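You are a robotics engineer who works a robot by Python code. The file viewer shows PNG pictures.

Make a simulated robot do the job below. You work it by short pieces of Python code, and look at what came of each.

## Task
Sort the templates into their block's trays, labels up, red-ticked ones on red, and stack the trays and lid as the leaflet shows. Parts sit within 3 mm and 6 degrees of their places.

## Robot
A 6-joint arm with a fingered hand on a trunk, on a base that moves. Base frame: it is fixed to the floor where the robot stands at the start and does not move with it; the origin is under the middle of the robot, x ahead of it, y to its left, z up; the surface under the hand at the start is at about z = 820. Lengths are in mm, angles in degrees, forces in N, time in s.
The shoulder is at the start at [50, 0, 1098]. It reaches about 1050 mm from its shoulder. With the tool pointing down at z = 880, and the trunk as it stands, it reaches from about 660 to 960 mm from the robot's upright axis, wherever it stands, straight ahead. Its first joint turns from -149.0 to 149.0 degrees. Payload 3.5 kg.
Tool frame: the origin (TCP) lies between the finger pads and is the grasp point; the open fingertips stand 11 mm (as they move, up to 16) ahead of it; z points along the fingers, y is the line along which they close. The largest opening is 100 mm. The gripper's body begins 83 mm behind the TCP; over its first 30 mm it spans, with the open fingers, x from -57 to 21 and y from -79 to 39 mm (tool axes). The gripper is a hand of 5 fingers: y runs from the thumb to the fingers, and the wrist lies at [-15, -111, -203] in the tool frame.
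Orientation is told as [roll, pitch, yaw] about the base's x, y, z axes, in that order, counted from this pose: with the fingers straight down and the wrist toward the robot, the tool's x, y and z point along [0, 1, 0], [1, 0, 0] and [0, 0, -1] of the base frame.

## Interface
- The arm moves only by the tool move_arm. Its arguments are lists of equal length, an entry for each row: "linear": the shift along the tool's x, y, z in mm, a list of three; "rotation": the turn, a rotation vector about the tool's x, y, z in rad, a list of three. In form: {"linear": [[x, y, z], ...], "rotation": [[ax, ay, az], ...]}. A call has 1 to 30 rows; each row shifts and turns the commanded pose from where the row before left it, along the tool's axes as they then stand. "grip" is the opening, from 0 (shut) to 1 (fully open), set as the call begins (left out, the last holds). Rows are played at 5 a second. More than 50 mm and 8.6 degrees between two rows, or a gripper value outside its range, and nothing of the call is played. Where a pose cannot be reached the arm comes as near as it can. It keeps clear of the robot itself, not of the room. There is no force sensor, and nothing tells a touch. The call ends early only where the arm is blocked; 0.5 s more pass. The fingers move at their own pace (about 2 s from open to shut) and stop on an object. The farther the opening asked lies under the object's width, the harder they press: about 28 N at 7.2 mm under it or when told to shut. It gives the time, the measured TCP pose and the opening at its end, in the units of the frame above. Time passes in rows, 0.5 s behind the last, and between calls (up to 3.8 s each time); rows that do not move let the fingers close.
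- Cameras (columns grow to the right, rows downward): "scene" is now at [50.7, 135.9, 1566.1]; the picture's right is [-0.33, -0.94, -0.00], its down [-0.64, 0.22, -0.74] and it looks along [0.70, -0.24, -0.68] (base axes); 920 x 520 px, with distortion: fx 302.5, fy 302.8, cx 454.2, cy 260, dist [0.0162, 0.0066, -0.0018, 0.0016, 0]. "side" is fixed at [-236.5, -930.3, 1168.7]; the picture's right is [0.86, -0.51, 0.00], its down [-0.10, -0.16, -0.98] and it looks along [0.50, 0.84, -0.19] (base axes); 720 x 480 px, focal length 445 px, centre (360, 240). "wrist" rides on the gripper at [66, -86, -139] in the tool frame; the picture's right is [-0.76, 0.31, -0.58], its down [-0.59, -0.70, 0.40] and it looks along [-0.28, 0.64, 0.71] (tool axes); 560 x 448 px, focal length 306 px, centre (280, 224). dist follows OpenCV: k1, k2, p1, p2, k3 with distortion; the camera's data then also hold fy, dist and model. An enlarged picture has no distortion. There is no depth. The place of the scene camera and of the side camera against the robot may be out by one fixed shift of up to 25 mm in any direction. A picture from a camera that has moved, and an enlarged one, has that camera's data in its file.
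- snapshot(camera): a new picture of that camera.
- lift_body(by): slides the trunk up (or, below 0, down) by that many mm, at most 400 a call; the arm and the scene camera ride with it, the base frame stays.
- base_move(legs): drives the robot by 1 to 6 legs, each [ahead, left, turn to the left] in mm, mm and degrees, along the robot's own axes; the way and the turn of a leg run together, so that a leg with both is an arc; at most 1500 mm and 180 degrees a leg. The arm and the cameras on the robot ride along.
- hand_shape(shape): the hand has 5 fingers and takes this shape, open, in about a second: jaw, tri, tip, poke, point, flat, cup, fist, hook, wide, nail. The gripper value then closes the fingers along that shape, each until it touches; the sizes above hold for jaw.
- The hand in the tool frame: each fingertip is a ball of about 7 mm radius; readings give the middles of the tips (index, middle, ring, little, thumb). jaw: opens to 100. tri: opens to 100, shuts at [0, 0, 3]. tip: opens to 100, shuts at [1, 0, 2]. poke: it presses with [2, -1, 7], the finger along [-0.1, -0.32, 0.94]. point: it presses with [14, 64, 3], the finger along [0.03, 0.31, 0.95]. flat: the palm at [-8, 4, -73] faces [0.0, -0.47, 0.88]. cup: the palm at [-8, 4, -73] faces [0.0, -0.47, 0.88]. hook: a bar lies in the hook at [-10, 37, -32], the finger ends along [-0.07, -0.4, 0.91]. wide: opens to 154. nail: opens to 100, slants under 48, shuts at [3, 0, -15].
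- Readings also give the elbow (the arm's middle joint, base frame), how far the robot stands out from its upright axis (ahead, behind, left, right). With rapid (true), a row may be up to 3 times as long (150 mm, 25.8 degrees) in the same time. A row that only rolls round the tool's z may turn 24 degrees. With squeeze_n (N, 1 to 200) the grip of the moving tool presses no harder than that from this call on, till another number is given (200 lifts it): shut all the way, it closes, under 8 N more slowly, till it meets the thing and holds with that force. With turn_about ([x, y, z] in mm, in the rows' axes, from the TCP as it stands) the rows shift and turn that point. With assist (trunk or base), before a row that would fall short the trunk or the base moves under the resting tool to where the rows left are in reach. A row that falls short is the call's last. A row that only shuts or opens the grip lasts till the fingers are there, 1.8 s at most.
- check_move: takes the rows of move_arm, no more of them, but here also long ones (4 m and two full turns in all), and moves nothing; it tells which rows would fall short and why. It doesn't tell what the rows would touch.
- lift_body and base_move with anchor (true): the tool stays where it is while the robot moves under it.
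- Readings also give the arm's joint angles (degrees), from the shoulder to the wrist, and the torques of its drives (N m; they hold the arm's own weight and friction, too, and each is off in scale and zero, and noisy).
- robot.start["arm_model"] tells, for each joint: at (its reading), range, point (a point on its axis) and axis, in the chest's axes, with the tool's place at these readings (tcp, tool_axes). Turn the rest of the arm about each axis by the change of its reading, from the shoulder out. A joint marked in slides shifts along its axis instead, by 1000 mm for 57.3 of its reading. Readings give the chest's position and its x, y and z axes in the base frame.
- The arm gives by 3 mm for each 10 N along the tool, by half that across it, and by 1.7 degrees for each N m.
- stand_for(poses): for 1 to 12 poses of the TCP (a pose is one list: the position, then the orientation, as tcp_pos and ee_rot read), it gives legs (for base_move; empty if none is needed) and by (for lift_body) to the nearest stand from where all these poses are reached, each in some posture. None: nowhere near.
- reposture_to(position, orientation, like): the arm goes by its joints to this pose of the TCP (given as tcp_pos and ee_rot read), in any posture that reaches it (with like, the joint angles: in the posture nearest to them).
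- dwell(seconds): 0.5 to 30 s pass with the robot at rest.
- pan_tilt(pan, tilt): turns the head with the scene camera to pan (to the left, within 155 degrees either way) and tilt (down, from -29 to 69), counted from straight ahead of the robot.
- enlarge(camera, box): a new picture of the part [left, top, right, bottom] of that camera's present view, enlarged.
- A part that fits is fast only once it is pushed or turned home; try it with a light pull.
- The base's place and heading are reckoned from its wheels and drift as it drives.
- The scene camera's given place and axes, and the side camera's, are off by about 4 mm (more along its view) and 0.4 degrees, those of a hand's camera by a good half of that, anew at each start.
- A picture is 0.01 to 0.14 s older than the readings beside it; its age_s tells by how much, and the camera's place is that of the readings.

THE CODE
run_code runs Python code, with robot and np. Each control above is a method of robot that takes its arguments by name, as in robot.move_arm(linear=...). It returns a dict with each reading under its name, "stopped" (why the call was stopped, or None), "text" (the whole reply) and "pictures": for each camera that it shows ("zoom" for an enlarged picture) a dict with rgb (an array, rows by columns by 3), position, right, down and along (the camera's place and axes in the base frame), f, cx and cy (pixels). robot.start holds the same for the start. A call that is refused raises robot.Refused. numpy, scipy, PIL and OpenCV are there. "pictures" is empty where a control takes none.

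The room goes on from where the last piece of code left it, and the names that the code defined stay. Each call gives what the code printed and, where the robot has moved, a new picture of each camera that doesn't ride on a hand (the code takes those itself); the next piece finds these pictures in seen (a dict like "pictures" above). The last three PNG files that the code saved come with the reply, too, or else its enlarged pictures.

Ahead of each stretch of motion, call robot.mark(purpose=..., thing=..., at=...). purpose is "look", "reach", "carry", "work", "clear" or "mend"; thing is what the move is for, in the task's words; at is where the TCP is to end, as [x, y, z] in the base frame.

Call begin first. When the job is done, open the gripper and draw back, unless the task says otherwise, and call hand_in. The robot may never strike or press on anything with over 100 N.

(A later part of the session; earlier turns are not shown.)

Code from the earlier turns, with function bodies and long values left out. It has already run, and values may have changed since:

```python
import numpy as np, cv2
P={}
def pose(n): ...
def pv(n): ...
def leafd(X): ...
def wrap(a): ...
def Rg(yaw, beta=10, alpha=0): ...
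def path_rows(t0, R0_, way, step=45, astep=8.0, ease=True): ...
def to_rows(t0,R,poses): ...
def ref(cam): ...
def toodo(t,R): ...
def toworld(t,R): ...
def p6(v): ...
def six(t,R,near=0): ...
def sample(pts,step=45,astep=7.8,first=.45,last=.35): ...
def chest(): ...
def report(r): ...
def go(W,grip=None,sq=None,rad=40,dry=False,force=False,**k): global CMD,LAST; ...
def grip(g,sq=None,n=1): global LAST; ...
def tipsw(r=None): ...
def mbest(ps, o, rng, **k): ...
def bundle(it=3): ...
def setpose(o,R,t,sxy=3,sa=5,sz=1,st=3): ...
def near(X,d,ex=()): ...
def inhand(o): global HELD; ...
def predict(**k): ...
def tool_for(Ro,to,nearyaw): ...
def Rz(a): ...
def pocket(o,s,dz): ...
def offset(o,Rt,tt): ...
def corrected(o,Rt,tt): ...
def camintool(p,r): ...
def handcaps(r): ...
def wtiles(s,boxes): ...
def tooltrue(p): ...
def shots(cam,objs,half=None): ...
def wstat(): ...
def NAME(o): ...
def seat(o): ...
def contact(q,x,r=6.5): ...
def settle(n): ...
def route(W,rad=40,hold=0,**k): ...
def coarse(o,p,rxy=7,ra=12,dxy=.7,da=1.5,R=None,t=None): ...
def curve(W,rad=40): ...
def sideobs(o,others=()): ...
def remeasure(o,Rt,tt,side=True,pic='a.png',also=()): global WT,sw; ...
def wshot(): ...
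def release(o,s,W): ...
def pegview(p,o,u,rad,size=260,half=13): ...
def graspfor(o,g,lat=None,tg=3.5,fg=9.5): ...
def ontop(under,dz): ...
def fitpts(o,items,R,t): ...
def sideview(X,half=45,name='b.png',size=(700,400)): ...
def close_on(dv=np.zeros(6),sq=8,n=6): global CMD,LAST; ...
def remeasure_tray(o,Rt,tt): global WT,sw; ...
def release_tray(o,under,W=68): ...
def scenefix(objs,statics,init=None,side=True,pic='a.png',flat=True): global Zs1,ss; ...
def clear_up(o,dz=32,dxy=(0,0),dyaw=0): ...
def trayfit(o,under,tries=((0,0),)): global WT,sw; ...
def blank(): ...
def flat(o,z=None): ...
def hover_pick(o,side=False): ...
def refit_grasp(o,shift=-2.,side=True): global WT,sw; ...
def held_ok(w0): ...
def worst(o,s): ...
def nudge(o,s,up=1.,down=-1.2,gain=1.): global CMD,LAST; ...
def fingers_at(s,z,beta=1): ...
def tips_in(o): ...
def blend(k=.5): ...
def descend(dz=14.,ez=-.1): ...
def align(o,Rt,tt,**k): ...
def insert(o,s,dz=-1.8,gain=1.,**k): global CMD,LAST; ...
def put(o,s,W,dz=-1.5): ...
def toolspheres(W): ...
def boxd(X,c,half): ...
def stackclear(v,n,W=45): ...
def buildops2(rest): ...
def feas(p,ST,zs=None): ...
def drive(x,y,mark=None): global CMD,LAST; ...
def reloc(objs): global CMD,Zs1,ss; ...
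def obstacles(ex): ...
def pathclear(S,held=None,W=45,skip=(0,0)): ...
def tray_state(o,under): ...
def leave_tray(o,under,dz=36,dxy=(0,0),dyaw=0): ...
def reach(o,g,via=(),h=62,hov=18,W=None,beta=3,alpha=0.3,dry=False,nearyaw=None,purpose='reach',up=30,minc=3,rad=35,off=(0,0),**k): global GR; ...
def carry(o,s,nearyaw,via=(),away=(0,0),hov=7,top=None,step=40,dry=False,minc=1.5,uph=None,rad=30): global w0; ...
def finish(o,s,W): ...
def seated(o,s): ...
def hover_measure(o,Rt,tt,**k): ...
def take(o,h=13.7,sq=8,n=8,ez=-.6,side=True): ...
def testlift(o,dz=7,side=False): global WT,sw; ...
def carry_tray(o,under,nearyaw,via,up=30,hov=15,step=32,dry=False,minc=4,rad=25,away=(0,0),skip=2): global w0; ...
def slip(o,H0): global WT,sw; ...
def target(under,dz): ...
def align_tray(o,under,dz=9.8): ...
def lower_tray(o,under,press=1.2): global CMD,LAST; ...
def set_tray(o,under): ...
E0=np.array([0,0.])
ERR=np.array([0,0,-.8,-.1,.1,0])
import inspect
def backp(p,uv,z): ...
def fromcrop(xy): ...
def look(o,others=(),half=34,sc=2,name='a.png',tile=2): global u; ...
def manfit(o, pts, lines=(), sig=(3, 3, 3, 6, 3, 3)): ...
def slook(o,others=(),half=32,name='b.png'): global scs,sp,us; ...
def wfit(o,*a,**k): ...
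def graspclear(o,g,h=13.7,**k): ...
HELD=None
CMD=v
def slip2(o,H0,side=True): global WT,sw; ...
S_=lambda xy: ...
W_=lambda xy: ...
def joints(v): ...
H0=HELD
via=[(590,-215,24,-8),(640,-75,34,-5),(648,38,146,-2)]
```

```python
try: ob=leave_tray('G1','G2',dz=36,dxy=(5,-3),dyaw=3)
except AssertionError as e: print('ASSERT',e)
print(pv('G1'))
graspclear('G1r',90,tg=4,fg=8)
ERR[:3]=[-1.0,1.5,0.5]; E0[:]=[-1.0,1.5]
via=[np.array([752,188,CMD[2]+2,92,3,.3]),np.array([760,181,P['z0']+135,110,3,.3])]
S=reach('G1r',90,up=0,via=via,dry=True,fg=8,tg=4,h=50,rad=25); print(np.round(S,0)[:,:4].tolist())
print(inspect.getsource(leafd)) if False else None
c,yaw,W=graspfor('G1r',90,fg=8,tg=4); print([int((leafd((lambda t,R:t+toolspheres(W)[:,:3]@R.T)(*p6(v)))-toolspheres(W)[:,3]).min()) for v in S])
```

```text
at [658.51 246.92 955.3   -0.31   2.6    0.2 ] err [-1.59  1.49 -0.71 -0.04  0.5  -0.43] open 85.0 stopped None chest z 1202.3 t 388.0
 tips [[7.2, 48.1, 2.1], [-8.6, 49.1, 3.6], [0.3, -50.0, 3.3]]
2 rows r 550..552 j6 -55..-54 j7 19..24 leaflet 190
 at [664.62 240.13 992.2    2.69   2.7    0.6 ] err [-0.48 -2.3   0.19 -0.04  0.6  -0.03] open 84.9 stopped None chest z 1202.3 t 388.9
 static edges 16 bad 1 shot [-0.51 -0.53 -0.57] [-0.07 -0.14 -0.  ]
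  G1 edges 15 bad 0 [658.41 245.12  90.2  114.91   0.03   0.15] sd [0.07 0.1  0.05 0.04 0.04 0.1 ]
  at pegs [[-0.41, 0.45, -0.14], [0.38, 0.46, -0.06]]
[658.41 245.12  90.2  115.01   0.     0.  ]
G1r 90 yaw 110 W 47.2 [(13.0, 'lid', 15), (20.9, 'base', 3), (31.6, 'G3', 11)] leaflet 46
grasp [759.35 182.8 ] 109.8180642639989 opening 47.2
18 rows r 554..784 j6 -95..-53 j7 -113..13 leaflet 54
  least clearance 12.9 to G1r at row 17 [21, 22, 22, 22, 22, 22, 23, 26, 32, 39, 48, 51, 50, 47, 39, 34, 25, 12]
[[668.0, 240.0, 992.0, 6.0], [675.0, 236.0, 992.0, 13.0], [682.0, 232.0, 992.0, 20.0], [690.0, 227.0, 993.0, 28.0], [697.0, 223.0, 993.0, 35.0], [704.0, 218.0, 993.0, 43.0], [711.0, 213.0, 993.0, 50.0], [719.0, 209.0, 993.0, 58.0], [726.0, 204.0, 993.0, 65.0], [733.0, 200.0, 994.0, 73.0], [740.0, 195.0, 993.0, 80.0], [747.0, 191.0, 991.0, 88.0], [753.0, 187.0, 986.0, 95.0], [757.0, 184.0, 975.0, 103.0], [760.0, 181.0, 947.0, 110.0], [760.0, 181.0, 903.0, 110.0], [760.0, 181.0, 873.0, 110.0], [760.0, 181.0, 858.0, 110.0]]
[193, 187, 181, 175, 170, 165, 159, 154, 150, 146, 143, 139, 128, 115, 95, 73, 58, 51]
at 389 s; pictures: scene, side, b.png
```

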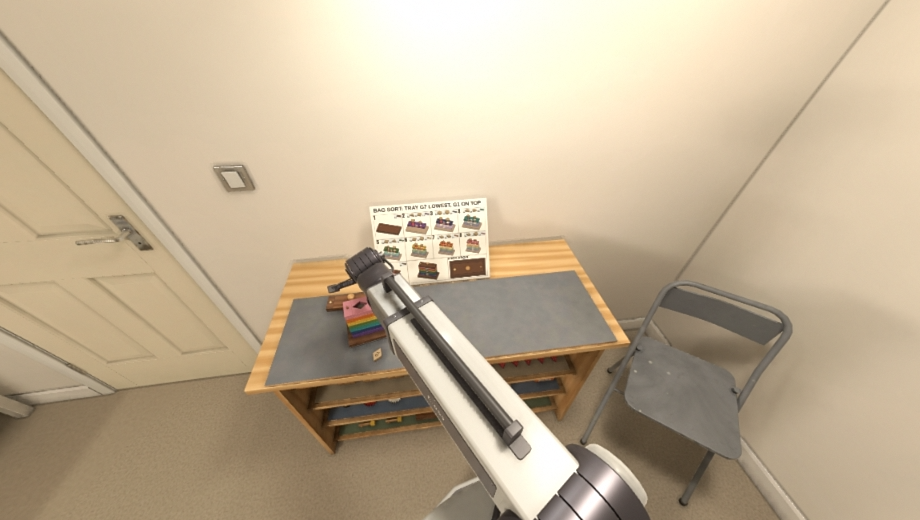

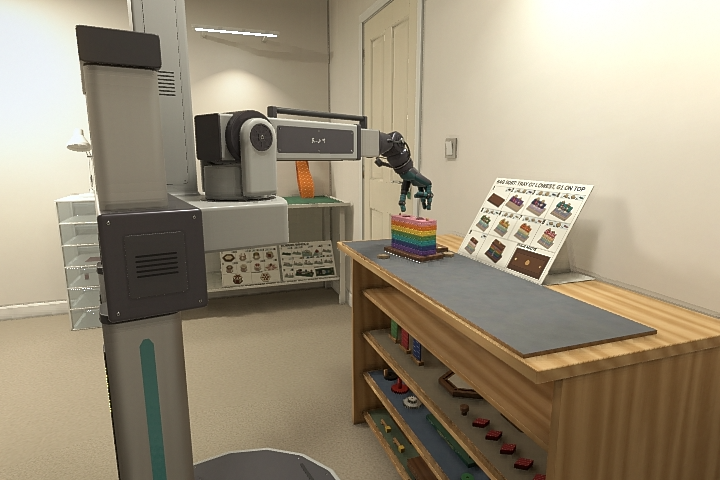

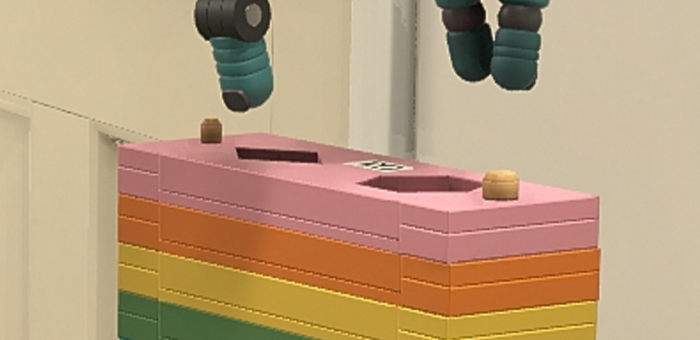

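```python
lin,rot=to_rows(*p6(CMD),[p6(v) for v in S]); print(robot.check_move(linear=lin,rotation=rot)['text'][:400])
r=reach('G1r',90,up=0,via=via,fg=8,tg=4,h=50,rad=25); ob=hover_pick('G1r',side=True)
```

```text
every row is in reach
fingertips at the last pose, as now bent (base frame): [[736.0, 222.0, 856.0], [751.0, 229.0, 855.0], [785.0, 170.0, 901.0], [794.0, 175.0, 910.0], [777.0, 132.0, 857.0]]
grasp [759.35 182.8 ] 109.8180642639989 opening 47.2
18 rows r 554..784 j6 -95..-53 j7 -113..13 leaflet 54
  least clearance 12.9 to G1r at row 17 [21, 22, 22, 22, 22, 22, 23, 26, 32, 39, 48, 51, 50, 47, 39, 34, 25, 12]
18 rows r 554..784 j6 -95..-53 j7 -113..13 leaflet 54
 at [760.52 180.98 860.6  109.79   3.1    0.6 ] err [ 0.16 -0.32  2.74 -0.13  0.2   0.3 ] open 46.8 stopped None chest z 1202.3 t 392.8
 static edges 31 bad 4 shot [-0.56 -0.58 -0.35] [-0.01 -0.04  0.03]
  G1r edges 8 bad 1 [760.61 180.36  19.88   0.     0.     0.  ] sd [0.08 0.06 0.18 0.   0.   0.  ]
  true-cmd [-0.72 -0.49  2.73 -0.13  0.25  0.32] | read-cmd [ 0.16 -0.32  2.74 -0.13  0.2   0.3 ] | cam-cmd [-0.06 -0.27  2.32 -0.16  0.21  0.37]
at 393 s; pictures: scene, side, a.png
```

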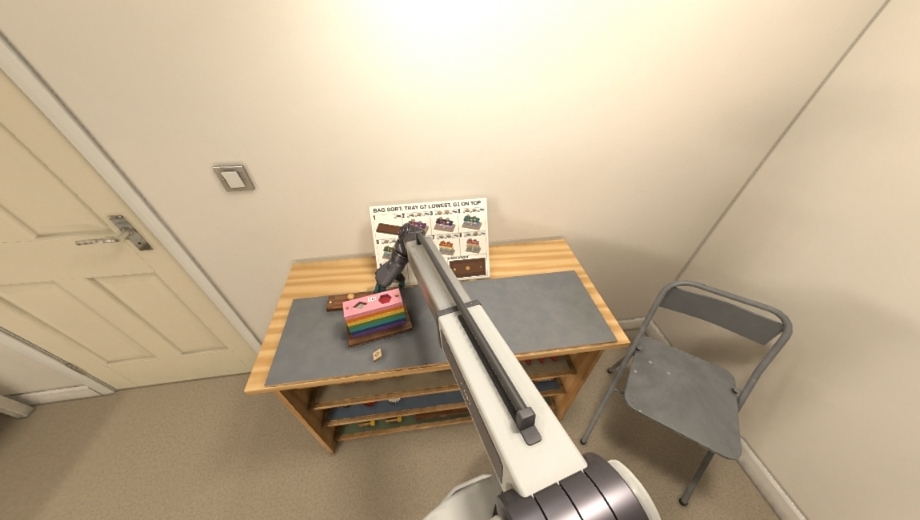

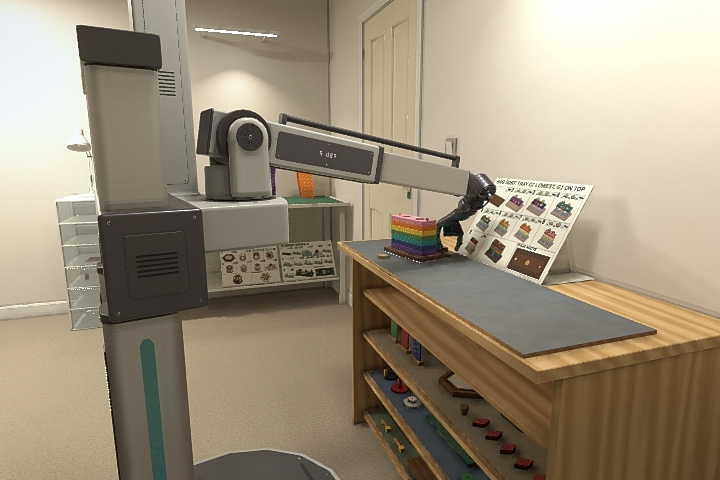

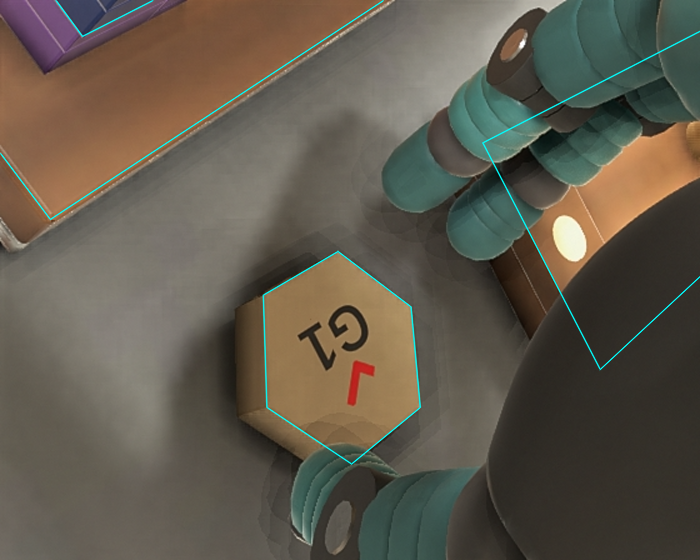

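```python
E0[:]=[-.8,.3]
ob,oo=take('G1r',13.5,8,10,ez=2.4,side=True); look('G1r'); slook('G1r')
```

```text
step [  0.13   1.49 -18.4    0.1   -0.15  -0.32]
3 rows r 784..788 j6 -90..-89 j7 -113..-113 leaflet 45
 at [760.21 181.48 841.3  109.79   2.8    0.4 ] err [-0.27 -1.31  1.84 -0.22  0.05  0.42] open 47.0 stopped None chest z 1202.3 t 393.8
 static edges 30 bad 4 shot [-0.09 -0.52 -0.17] [ 0.05 -0.04 -0.08]
  true-cmd [-0.47 -1.07  1.5  -0.31  0.01  0.42] | read-cmd [-0.27 -1.31  1.84 -0.22  0.05  0.42] | cam-cmd [-0.05 -0.86  0.6  -0.2  -0.02  0.44]
  to grasp [ 0.31 -1.13] height 12.6
 at [760.41 181.58 841.4  109.79   2.8    0.4 ] err [-0.07 -1.21  0.77 -0.22  0.05  0.42] open 30.0 stopped None chest z 1202.3 t 396.1
 tips [[8.3, 21.1, 4.2], [-8.6, 20.9, 2.6], [0.1, -23.6, 3.4]]
 static edges 23 bad 4 shot [-0.88  0.43 -0.25] [-0.08 -0.09 -0.18]
  coarse 5.52 0.0 [-1.4  2.1  0. ]
 static edges 24 bad 5 shot [-0.47  0.86  0.22] [-0.32  0.08 -0.12]
  G1r edges 7 bad 0 [759.79 180.41  20.13   0.27   0.25  -0.91] sd [0.1  0.12 0.26 0.08 0.2  0.23]
  true-cmd [-0.53 -0.9   0.94 -0.09 -0.22  0.19] | read-cmd [-0.07 -1.21  0.77 -0.22  0.05  0.42] | cam-cmd [ 0.03 -0.44  2.57 -0.25 -0.02  0.41]
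  in hand [ 1.22 -1.3  12.91]
  tips in part [[-7.2, 22.4, 8.5], [9.6, 22.2, 10.5], [0.8, -22.3, 9.6]]
at 396 s; pictures: scene, side, a.png, b.png
```

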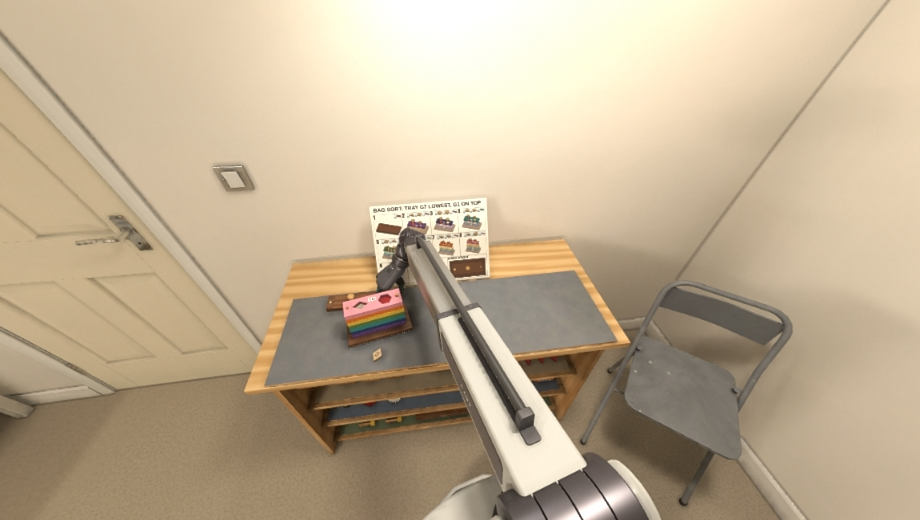

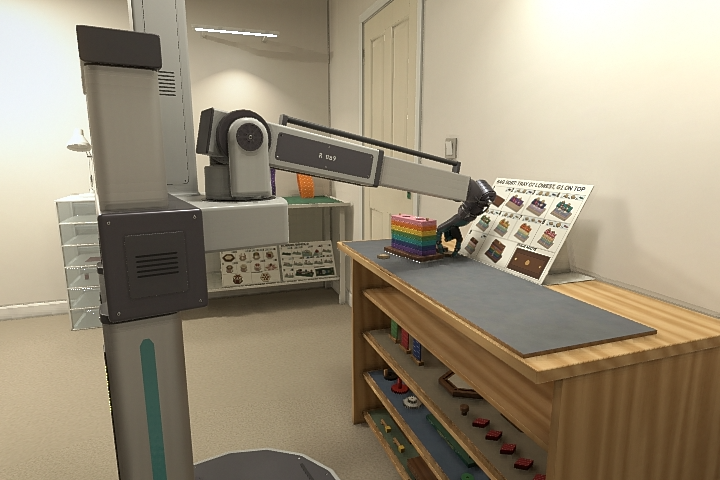

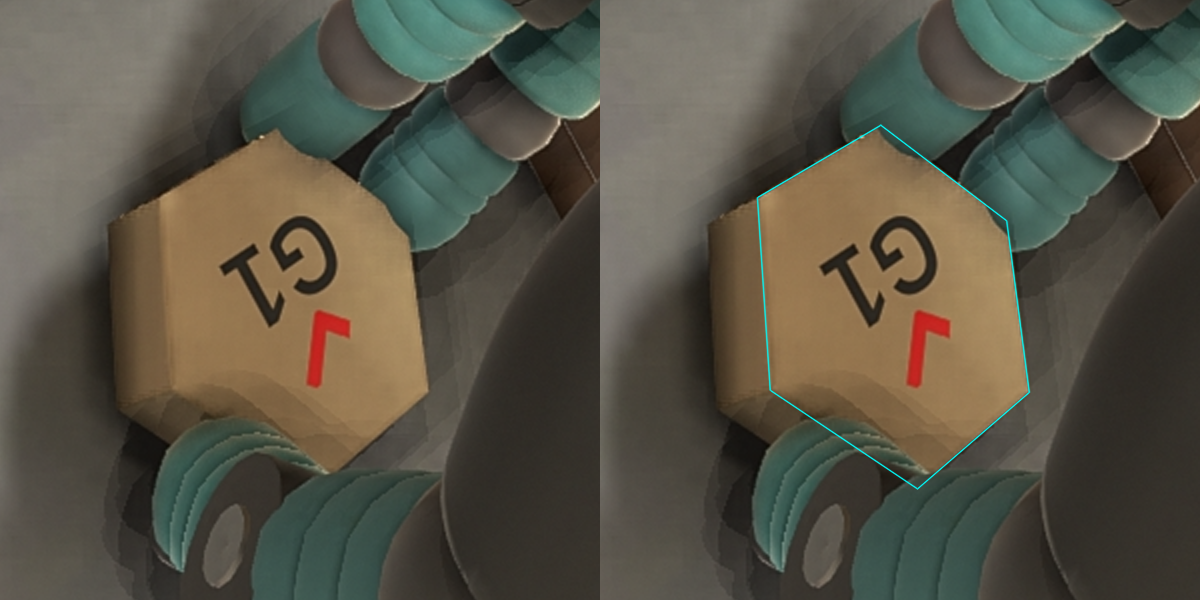

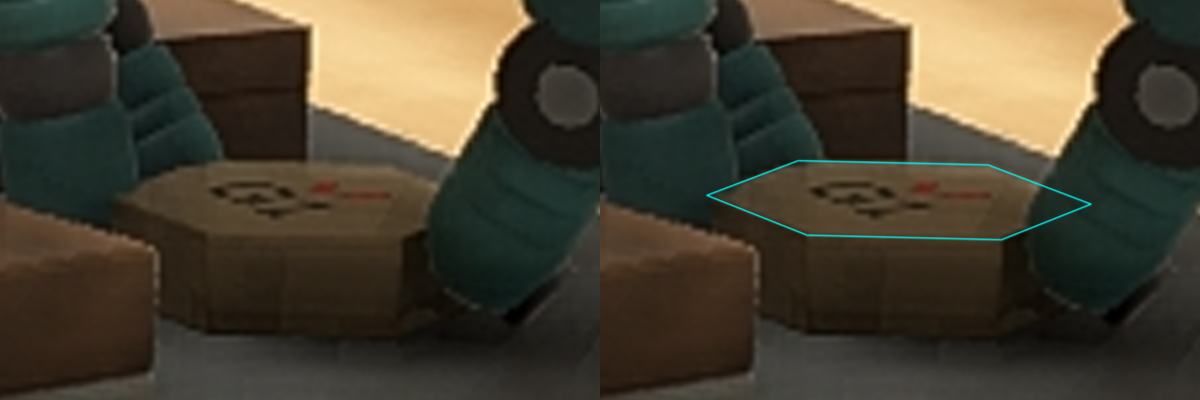

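```python
ERR[:3]=[-.5,.3,.8]; o,s='G1r',300
S=carry(o,s,120,step=36,dry=True); print(np.round(S,0)[:,:4].tolist())
ob,oo=carry(o,s,120,step=36); look(o,['G1']); slook(o,['G1'])
```

```text
9 rows r 694..785 j6 -103..-90 j7 -113..-107 leaflet 53
  least clearance 6.2 to G1 at row 8 [34, 37, 46, 47, 28, 21, 14, 6]
  end [659.01 209.39 978.57 120.1    1.49   0.1 ]
[[760.0, 183.0, 857.0, 110.0], [760.0, 183.0, 889.0, 110.0], [760.0, 183.0, 925.0, 110.0], [760.0, 183.0, 961.0, 110.0], [750.0, 185.0, 994.0, 111.0], [717.0, 194.0, 999.0, 114.0], [682.0, 203.0, 998.0, 118.0], [660.0, 209.0, 991.0, 120.0], [659.0, 209.0, 979.0, 120.0]]
9 rows r 694..785 j6 -103..-90 j7 -113..-107 leaflet 53
  least clearance 6.2 to G1 at row 8 [34, 37, 46, 47, 28, 21, 14, 6]
  end [659.01 209.39 978.57 120.1    1.49   0.1 ]
9 rows r 694..785 j6 -103..-90 j7 -113..-107 leaflet 53
 at [658.47 209.92 980.   119.99   1.6    0.5 ] err [-0.54  0.53  1.43 -0.11  0.11  0.4 ] open 30.0 stopped None chest z 1202.3 t 398.4
 static edges 29 bad 4 shot [-0.63 -0.07 -0.56] [-0.05  0.01  0.04]
  coarse 4.69 -1.0 [0. 0. 0.]
 static edges 29 bad 3 shot [-0.65 -0.09 -0.56] [-0.04  0.    0.04]
  G1r edges 7 bad 0 [658.17 208.09  29.41 138.35  -0.3   -0.35] sd [0.07 0.1  0.26 0.07 0.18 0.24]
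  true-cmd [-0.79  0.14  1.31  0.01  0.16  0.4 ] | read-cmd [-0.54  0.53  1.43 -0.11  0.11  0.4 ] | cam-cmd [-0.09  1.17  1.03  0.01  0.19  0.43]
  off [-0.26 -0.02  0.27] rot [-0.3  -0.35 -0.79] worst corner xy 0.54 z 0.11 0.43
  in hand [ 1.15 -1.1  13.16]
at 398 s; pictures: scene, side, a.png, b.png
```

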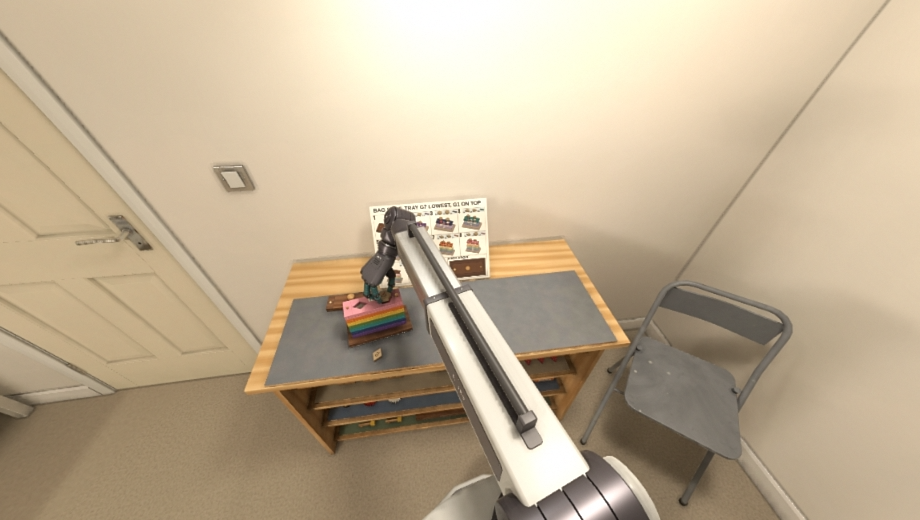

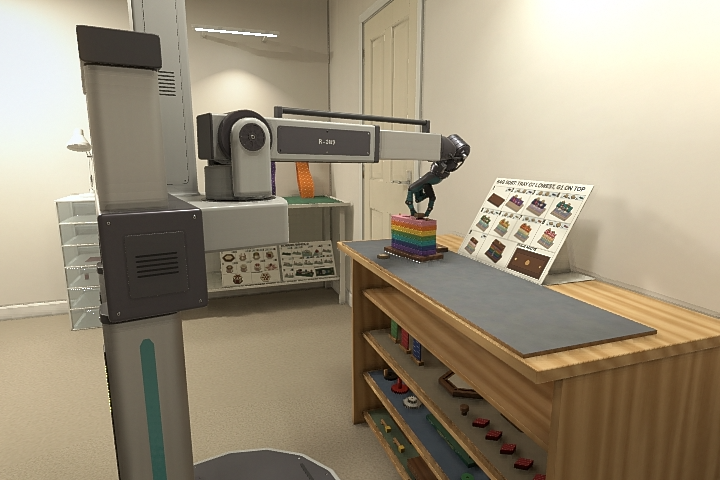

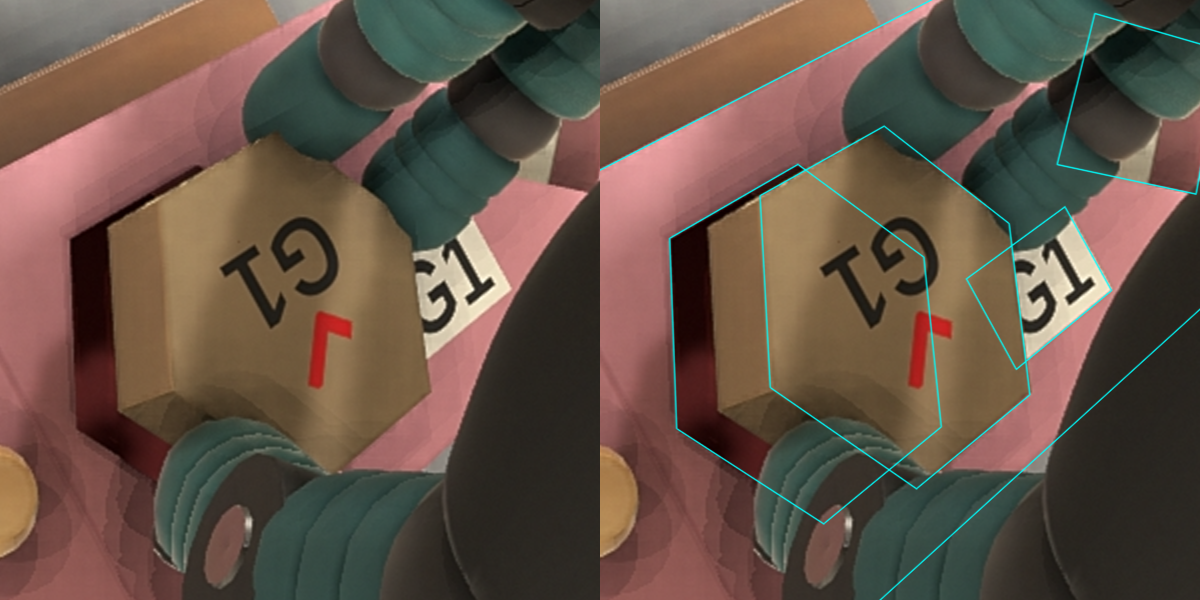

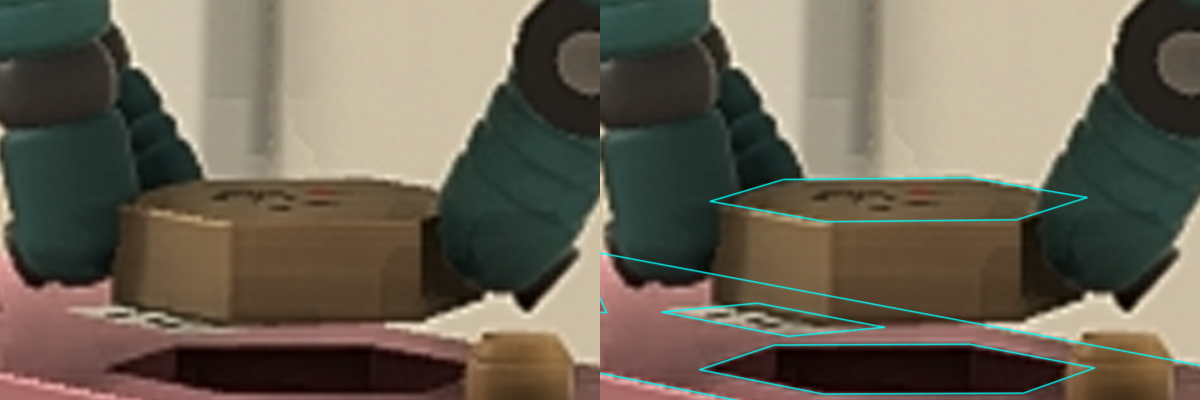

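```python
E0[:]=[-.7,.2]
r=put(o,s,42,dz=-1.0)
```

```text
step [ 0.21  0.   -8.27  0.79  0.   -0.  ]
 at [656.57 209.01 971.7  120.89   1.4    0.5 ] err [-2.65 -0.38  1.4   0.01 -0.09  0.4 ] open 31.3 stopped None chest z 1202.3 t 399.2
 static edges 29 bad 3 shot [-0.43  0.71 -0.56] [-0.16 -0.09  0.02]
 static edges 28 bad 0 shot [-0.54  0.78 -0.54] [-0.17 -0.11  0.02]
  G1r edges 6 bad 0 [657.58 207.3   30.99 130.49  -0.6    0.49] sd [0.07 0.1  0.29 0.07 0.2  0.26]
  true-cmd [-1.36 -0.79  1.63  0.05 -0.02  0.19] | read-cmd [-2.65 -0.38  1.4   0.01 -0.09  0.4 ] | cam-cmd [-0.42 -0.16  1.7  -0.04 -0.01  0.34]
  off [-0.84 -0.82 -0.58] rot [-0.6   0.49  0.78] worst corner xy 1.44 z -0.84 -0.33
  in hand [ 1.25 -0.91 13.05]
  margin to the pocket wall -0.26
NOT RELEASED
at 399 s; pictures: scene, side, a.png
```

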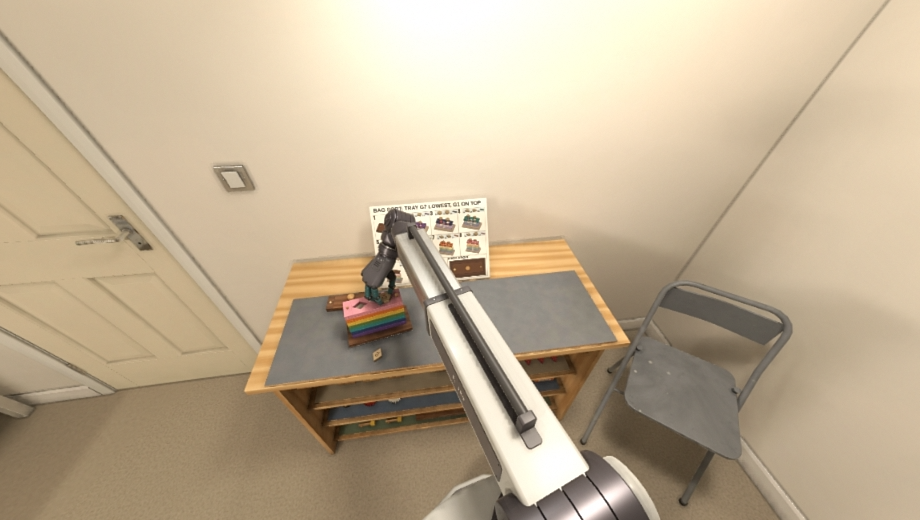

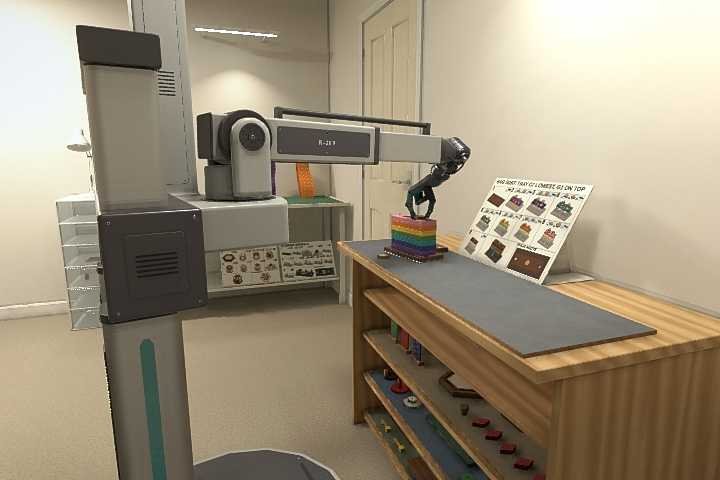

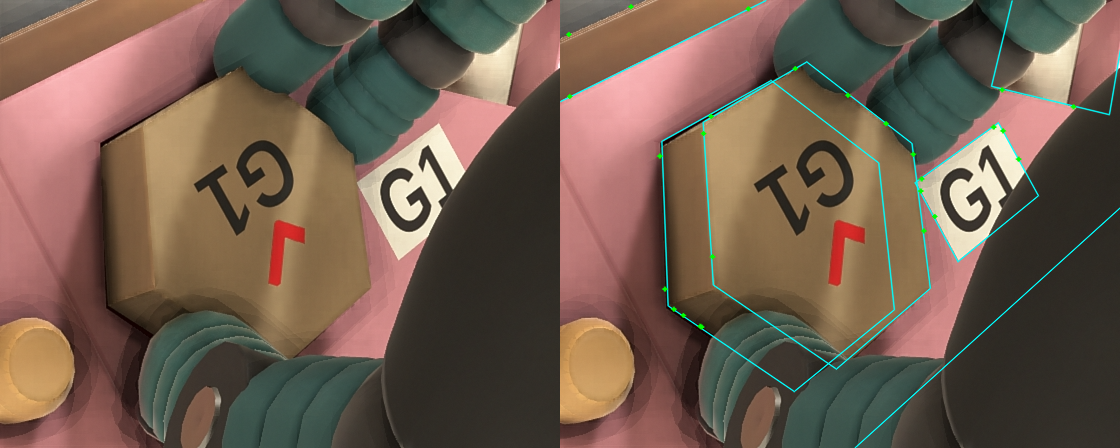

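```python
m=nudge(o,s,up=1.0,down=-1.1,gain=.85)
z=pose(o)[1][2]-pocket(o,s,0)[1][2]
if m>0.1 or (m>-.3 and z<-.8): release(o,s,42)
else: print('NOT RELEASED')
```

```text
step [ 0.73  0.69 -0.1  -0.78  0.    0.  ]
 at [659.57 209.72 972.1  120.09   1.4    0.7 ] err [-0.38 -0.36  1.9  -0.01 -0.09  0.6 ] open 31.3 stopped None chest z 1202.3 t 400.0
 static edges 29 bad 3 shot [-0.99 -0.16 -0.82] [-0.19 -0.14  0.02]
 static edges 31 bad 1 shot [-0.9  -0.24 -0.87] [-0.18 -0.12  0.01]
  G1r edges 7 bad 1 [658.36 207.58  31.02 130.55  -1.8    2.25] sd [0.09 0.09 0.32 0.07 0.17 0.23]
  true-cmd [-1.09 -0.89  1.64 -0.01 -0.01  0.32] | read-cmd [-0.38 -0.36  1.9  -0.01 -0.09  0.6 ] | cam-cmd [ 0.   -0.17  0.32 -0.16 -0.01  0.46]
  off [-0.07 -0.53 -0.53] rot [-1.79  2.26  0.82] worst corner xy 0.8 z -1.53 0.47
  in hand [ 1.58 -1.05 12.91]
  margin to the pocket wall 0.39
 at [659.77 209.42 972.   120.09   1.4    0.7 ] err [-0.18 -0.66  1.8  -0.01 -0.09  0.6 ] open 43.1 stopped None chest z 1202.3 t 401.5
 tips [[9.0, 25.3, 4.2], [-7.1, 28.5, 4.0], [-0.6, -30.5, 2.8]]
 static edges 34 bad 4 shot [-0.76 -0.69 -0.56] [-0.09 -0.1  -0.  ]
  G1r edges 6 bad 2 [657.85 206.66  28.83 120.36   0.61  -0.32] sd [0.11 0.11 0.23 0.07 0.18 0.21]
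  true-cmd [-1.03 -0.91  1.43 -0.08 -0.01  0.42] | read-cmd [-0.18 -0.66  1.8  -0.01 -0.09  0.6 ] | cam-cmd [ 0.16 -0.42  0.19 -0.18 -0.01  0.48]
  off [-0.45 -1.24  1.28] rot [ 0.61 -0.32 -1.31] worst corner xy 1.77 z 1.07 1.5
at 401 s; pictures: scene, side, a.png
```

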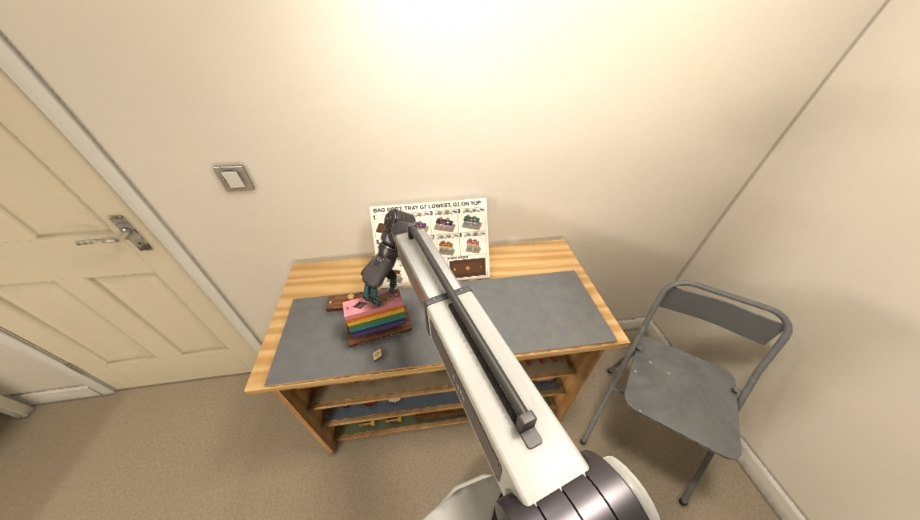

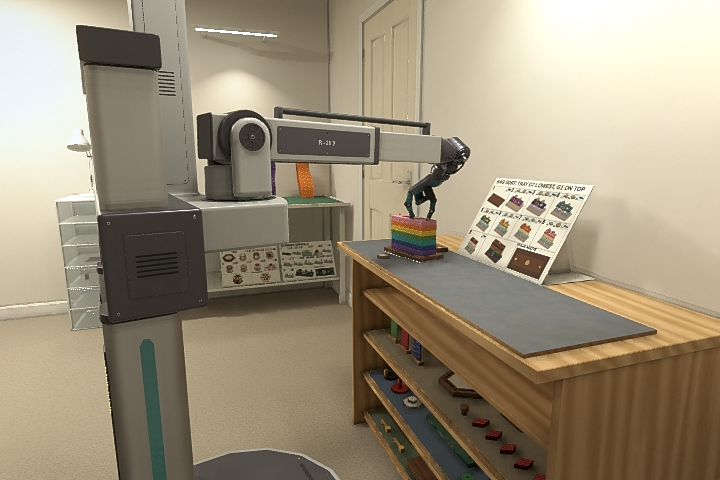

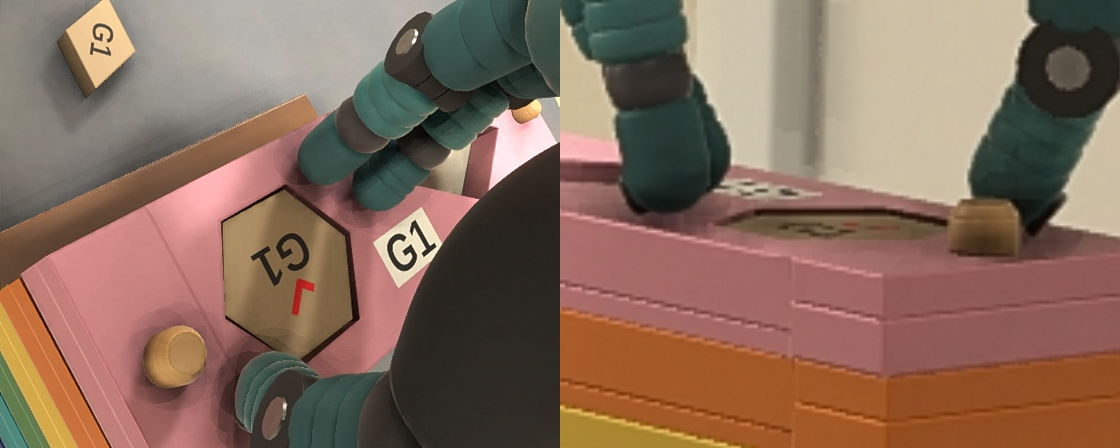

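```python
seat('G1r'); flat('G1',114.93)
graspclear('G1w',124,tg=4,fg=8.5)
ERR[:3]=[-1.3,.8,1.0]; E0[:]=[-1.3,.8]
via=[np.array([565,264,CMD[2]+27,92,3,.3]),np.array([553,269,P['z0']+135,89,3,.3])]
S=reach('G1w',124,up=26,via=via,dry=True,fg=8.5,tg=4,h=50,rad=25); print(np.round(S,0)[:,:4].tolist())
lin,rot=to_rows(*p6(CMD),[p6(v) for v in S]); print(robot.check_move(linear=lin,rotation=rot)['text'][:60])
```

```text
G1w 124 yaw 89 W 37.1 [(19.2, 'G1', 54), (20.6, 'G2', 54), (26.0, 'G3', 39)] leaflet 257
grasp [552.28 270.86] 88.85482600941316 opening 37.1
9 rows r 536..693 j6 -103..-69 j7 -112..-85 leaflet 197
  least clearance 7.1 to G1w at row 8 [26, 28, 43, 56, 41, 25, 21, 7]
[[659.0, 211.0, 989.0, 120.0], [636.0, 224.0, 996.0, 113.0], [611.0, 238.0, 997.0, 106.0], [587.0, 252.0, 997.0, 98.0], [561.0, 265.0, 985.0, 91.0], [553.0, 269.0, 944.0, 89.0], [553.0, 270.0, 902.0, 89.0], [554.0, 270.0, 872.0, 89.0], [554.0, 270.0, 857.0, 89.0]]
every row is in reach
fingertips at the last pose, as now be
at 401 s; pictures: scene, side
```

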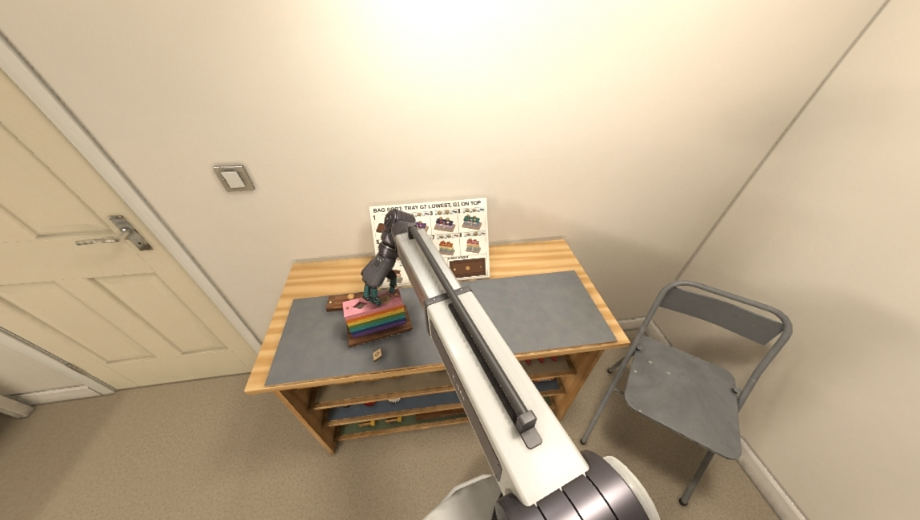

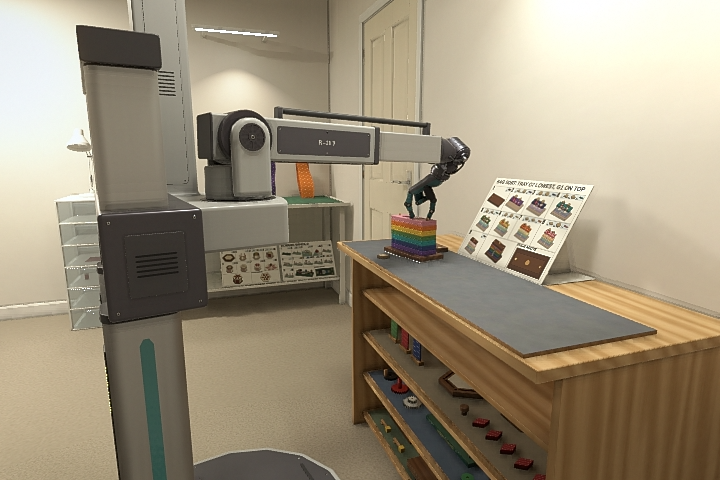

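```python
r=reach('G1w',124,up=26,via=via,fg=8.5,tg=4,h=50,rad=25); ob=hover_pick('G1w',side=True)
```

```text
grasp [552.28 270.86] 88.85482600941316 opening 37.1
9 rows r 536..693 j6 -103..-69 j7 -112..-85 leaflet 197
  least clearance 7.1 to G1w at row 8 [26, 28, 43, 56, 41, 25, 21, 7]
9 rows r 536..693 j6 -103..-69 j7 -112..-85 leaflet 197
 at [552.87 268.95 856.    88.99   3.2    0.5 ] err [-0.71 -1.12 -1.36  0.04  0.3   0.2 ] open 36.4 stopped None chest z 1202.3 t 403.9
 static edges 9 bad 1 shot [ 0.02 -0.31 -0.02] [ 0.03 -0.07 -0.1 ]
  G1w edges 6 bad 0 [555.89 267.54 -35.18   0.     0.     0.  ] sd [0.19 0.3  0.22 0.   0.   0.  ]
  true-cmd [-0.87 -0.87 -0.68 -0.14  0.29  0.14] | read-cmd [-0.71 -1.12 -1.36  0.04  0.3   0.2 ] | cam-cmd [-0.99 -0.99 -0.43 -0.1   0.28  0.19]
at 404 s; pictures: scene, side, a.png
```

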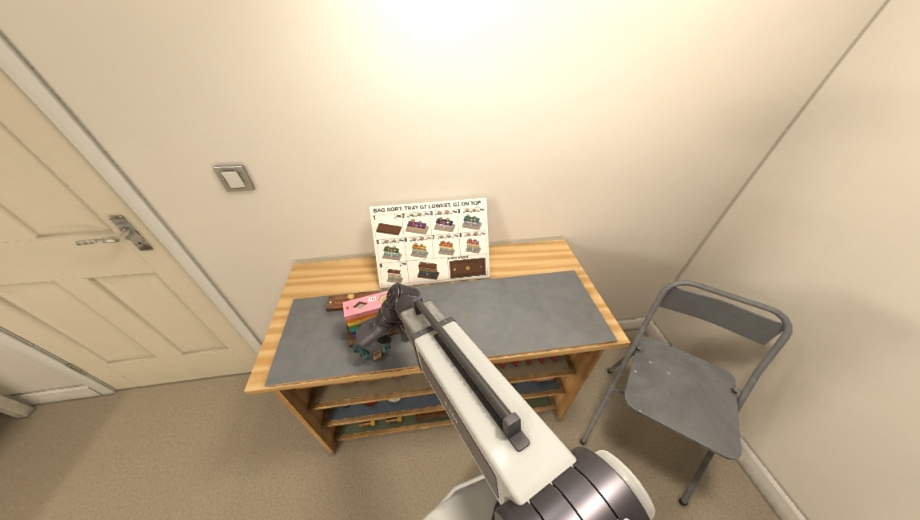

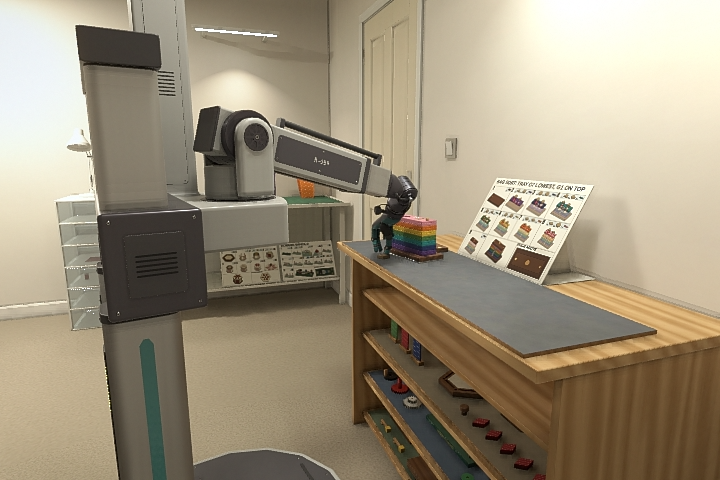

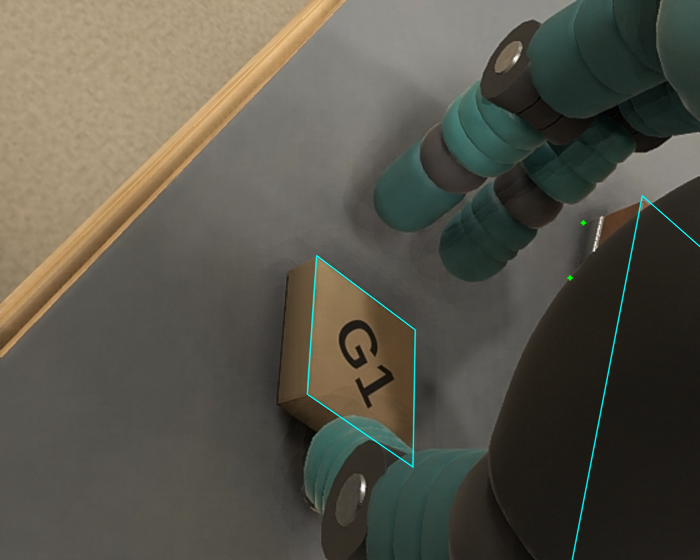

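```python
E0[:]=[-1.0,-.3]
ob,oo=take('G1w',13.5,8,10,ez=0.,side=False); look('G1w')
```

```text
step [ -0.34   0.93 -15.5   -0.03  -0.19  -0.14]
2 rows r 555..557 j6 -68..-68 j7 -92..-92 leaflet 245
 at [552.87 270.95 841.5   88.99   3.2    0.5 ] err [-0.37 -0.05 -0.36  0.07  0.49  0.34] open 36.4 stopped None chest z 1202.3 t 404.7
 static edges 13 bad 1 shot [-0.45 -0.58 -0.77] [ 0.02  0.06 -0.05]
  true-cmd [-0.85 -0.96 -0.29 -0.    0.39  0.37] | read-cmd [-0.37 -0.05 -0.36  0.07  0.49  0.34] | cam-cmd [ 0.78 -1.22 -0.87 -0.02  0.42  0.33]
  to grasp [ 0.11 -0.49] height 13.21
 at [552.77 270.85 841.6   88.99   3.2    0.5 ] err [-0.47 -0.15 -0.26  0.07  0.49  0.34] open 18.5 stopped None chest z 1202.3 t 407.9
 tips [[7.6, 15.3, 4.0], [-9.0, 14.8, 3.5], [-0.1, -20.0, 2.5]]
 static edges 7 bad 0 shot [-0.75 -1.25 -1.06] [-0.02  0.02  0.03]
  coarse 2.59 3.0 [0.  3.5 0. ]
 static edges 7 bad 0 shot [-0.68 -1.21 -1.08] [-0.02  0.04  0.02]
  G1w edges 4 bad 0 [555.95 269.22 -35.45   0.03  -0.07  -2.  ] sd [0.28 0.87 0.55 0.29 0.77 0.53]
  true-cmd [-1.64 -0.66  0.19  0.06  0.43  0.36] | read-cmd [-0.47 -0.15 -0.26  0.07  0.49  0.34] | cam-cmd [ 0.57 -1.19 -0.81 -0.03  0.41  0.35]
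  in hand [-3.61 -0.91 13.88]
  tips in part [[-18.6, 7.0, 9.5], [-4.7, 16.0, 10.4], [7.7, -17.8, 11.5]]
at 408 s; pictures: scene, side, a.png
```

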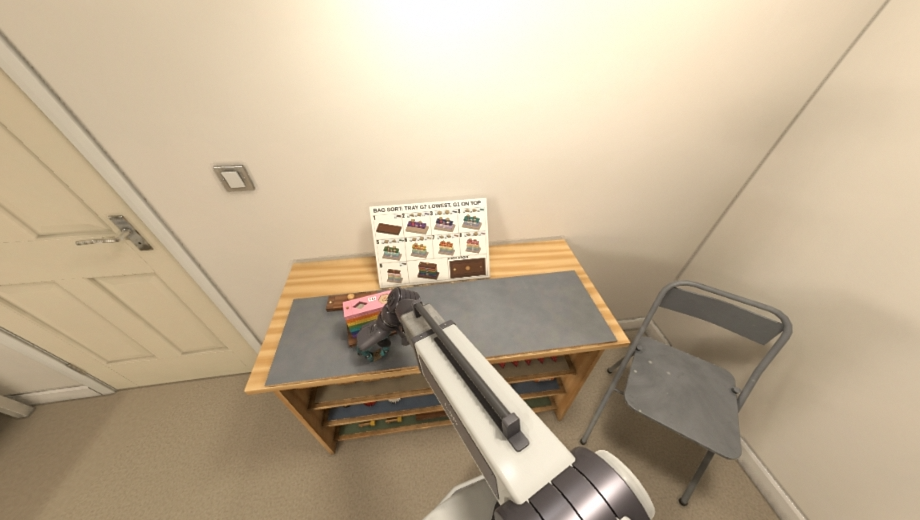

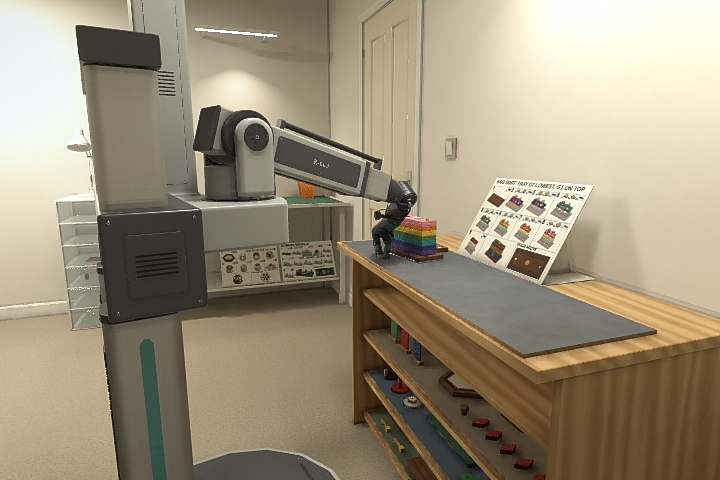

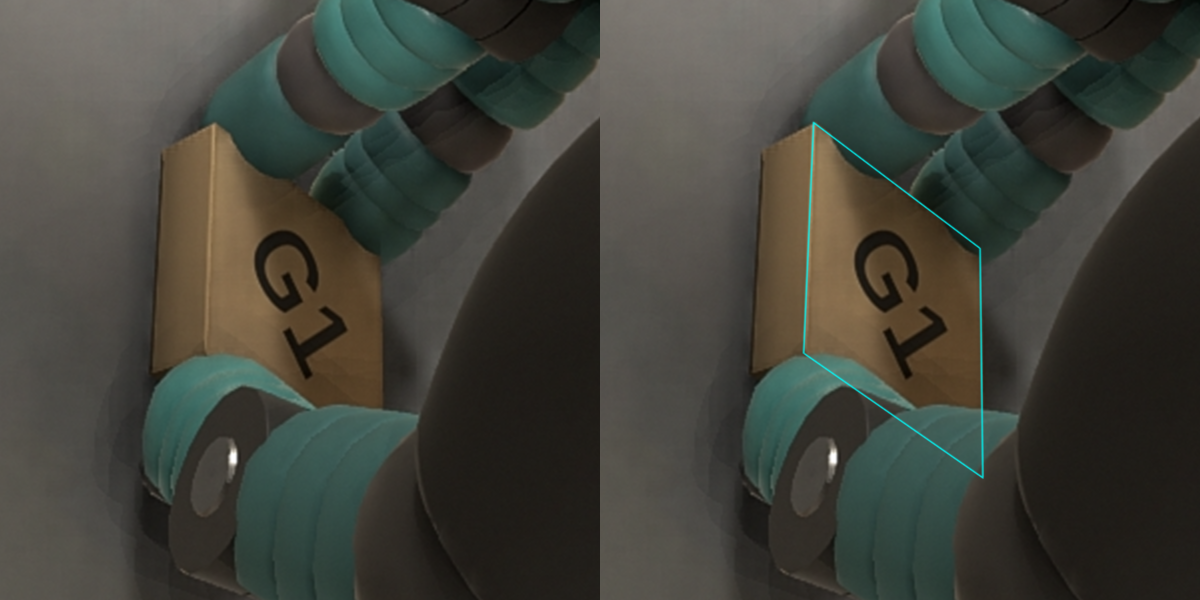

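```python
o,s='G1w',180; x,y,a=pv(o)[:3]; setpose(o,Rz(a),np.r_[x-.3,y,P['z0']+.3],.5,1,.3,.7); inhand(o)
ERR[:3]=[-1.0,.6,.3]
S=carry(o,s,34,step=36,dry=True); print(np.round(S,0)[:,:4].tolist())
ob,oo=carry(o,s,34,step=36); look(o,['G1']); slook(o,['G1'])
```

```text
in hand [-3.32 -0.92 13.6 ]
13 rows r 535..562 j6 -78..-53 j7 -91..-23 leaflet 224
  least clearance 5.9 to G1peg at row 12 [25, 29, 52, 52, 44, 36, 28, 26, 25, 20, 14, 5]
  end [657.67 285.25 979.44  34.67   3.04   0.52]
[[553.0, 271.0, 858.0, 89.0], [553.0, 271.0, 889.0, 89.0], [553.0, 271.0, 924.0, 89.0], [553.0, 271.0, 959.0, 89.0], [560.0, 272.0, 991.0, 86.0], [574.0, 274.0, 999.0, 78.0], [589.0, 276.0, 999.0, 70.0], [603.0, 278.0, 999.0, 63.0], [618.0, 280.0, 999.0, 55.0], [632.0, 282.0, 999.0, 48.0], [647.0, 284.0, 998.0, 40.0], [657.0, 285.0, 992.0, 35.0], [658.0, 285.0, 979.0, 35.0]]
13 rows r 535..562 j6 -78..-53 j7 -91..-23 leaflet 224
  least clearance 5.9 to G1peg at row 12 [25, 29, 52, 52, 44, 36, 28, 26, 25, 20, 14, 5]
  end [657.67 285.25 979.44  34.67   3.04   0.52]
13 rows r 535..562 j6 -78..-53 j7 -91..-23 leaflet 224
 at [657.65 286.22 978.7   34.49   3.4    0.6 ] err [-0.02  0.97 -0.74 -0.18  0.36  0.08] open 18.3 stopped None chest z 1202.3 t 411.1
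 static edges 27 bad 3 shot [-0.17 -0.53 -0.52] [ 0.05 -0.05  0.07]
  coarse 3.98 0.0 [-1.  -1.5  0. ]
 static edges 26 bad 2 shot [-0.22 -0.46 -0.46] [ 0.04 -0.05  0.08]
  G1w edges 4 bad 1 [657.93 282.26 -88.47 139.17  -0.54  -0.46] sd [0.16 0.13 0.38 0.12 0.41 0.34]
  true-cmd [-0.17  1.53  0.61 -0.16  0.49  0.12] | read-cmd [-0.02  0.97 -0.74 -0.18  0.36  0.08] | cam-cmd [ 0.2   1.54  1.05 -0.16  0.42  0.12]
  off [-0.19  0.35  1.18] rot [-0.54 -0.45  1.39] worst corner xy 0.79 z 0.97 1.39
  in hand [-3.19 -2.06 12.76]
at 411 s; pictures: scene, side, a.png, b.png
```

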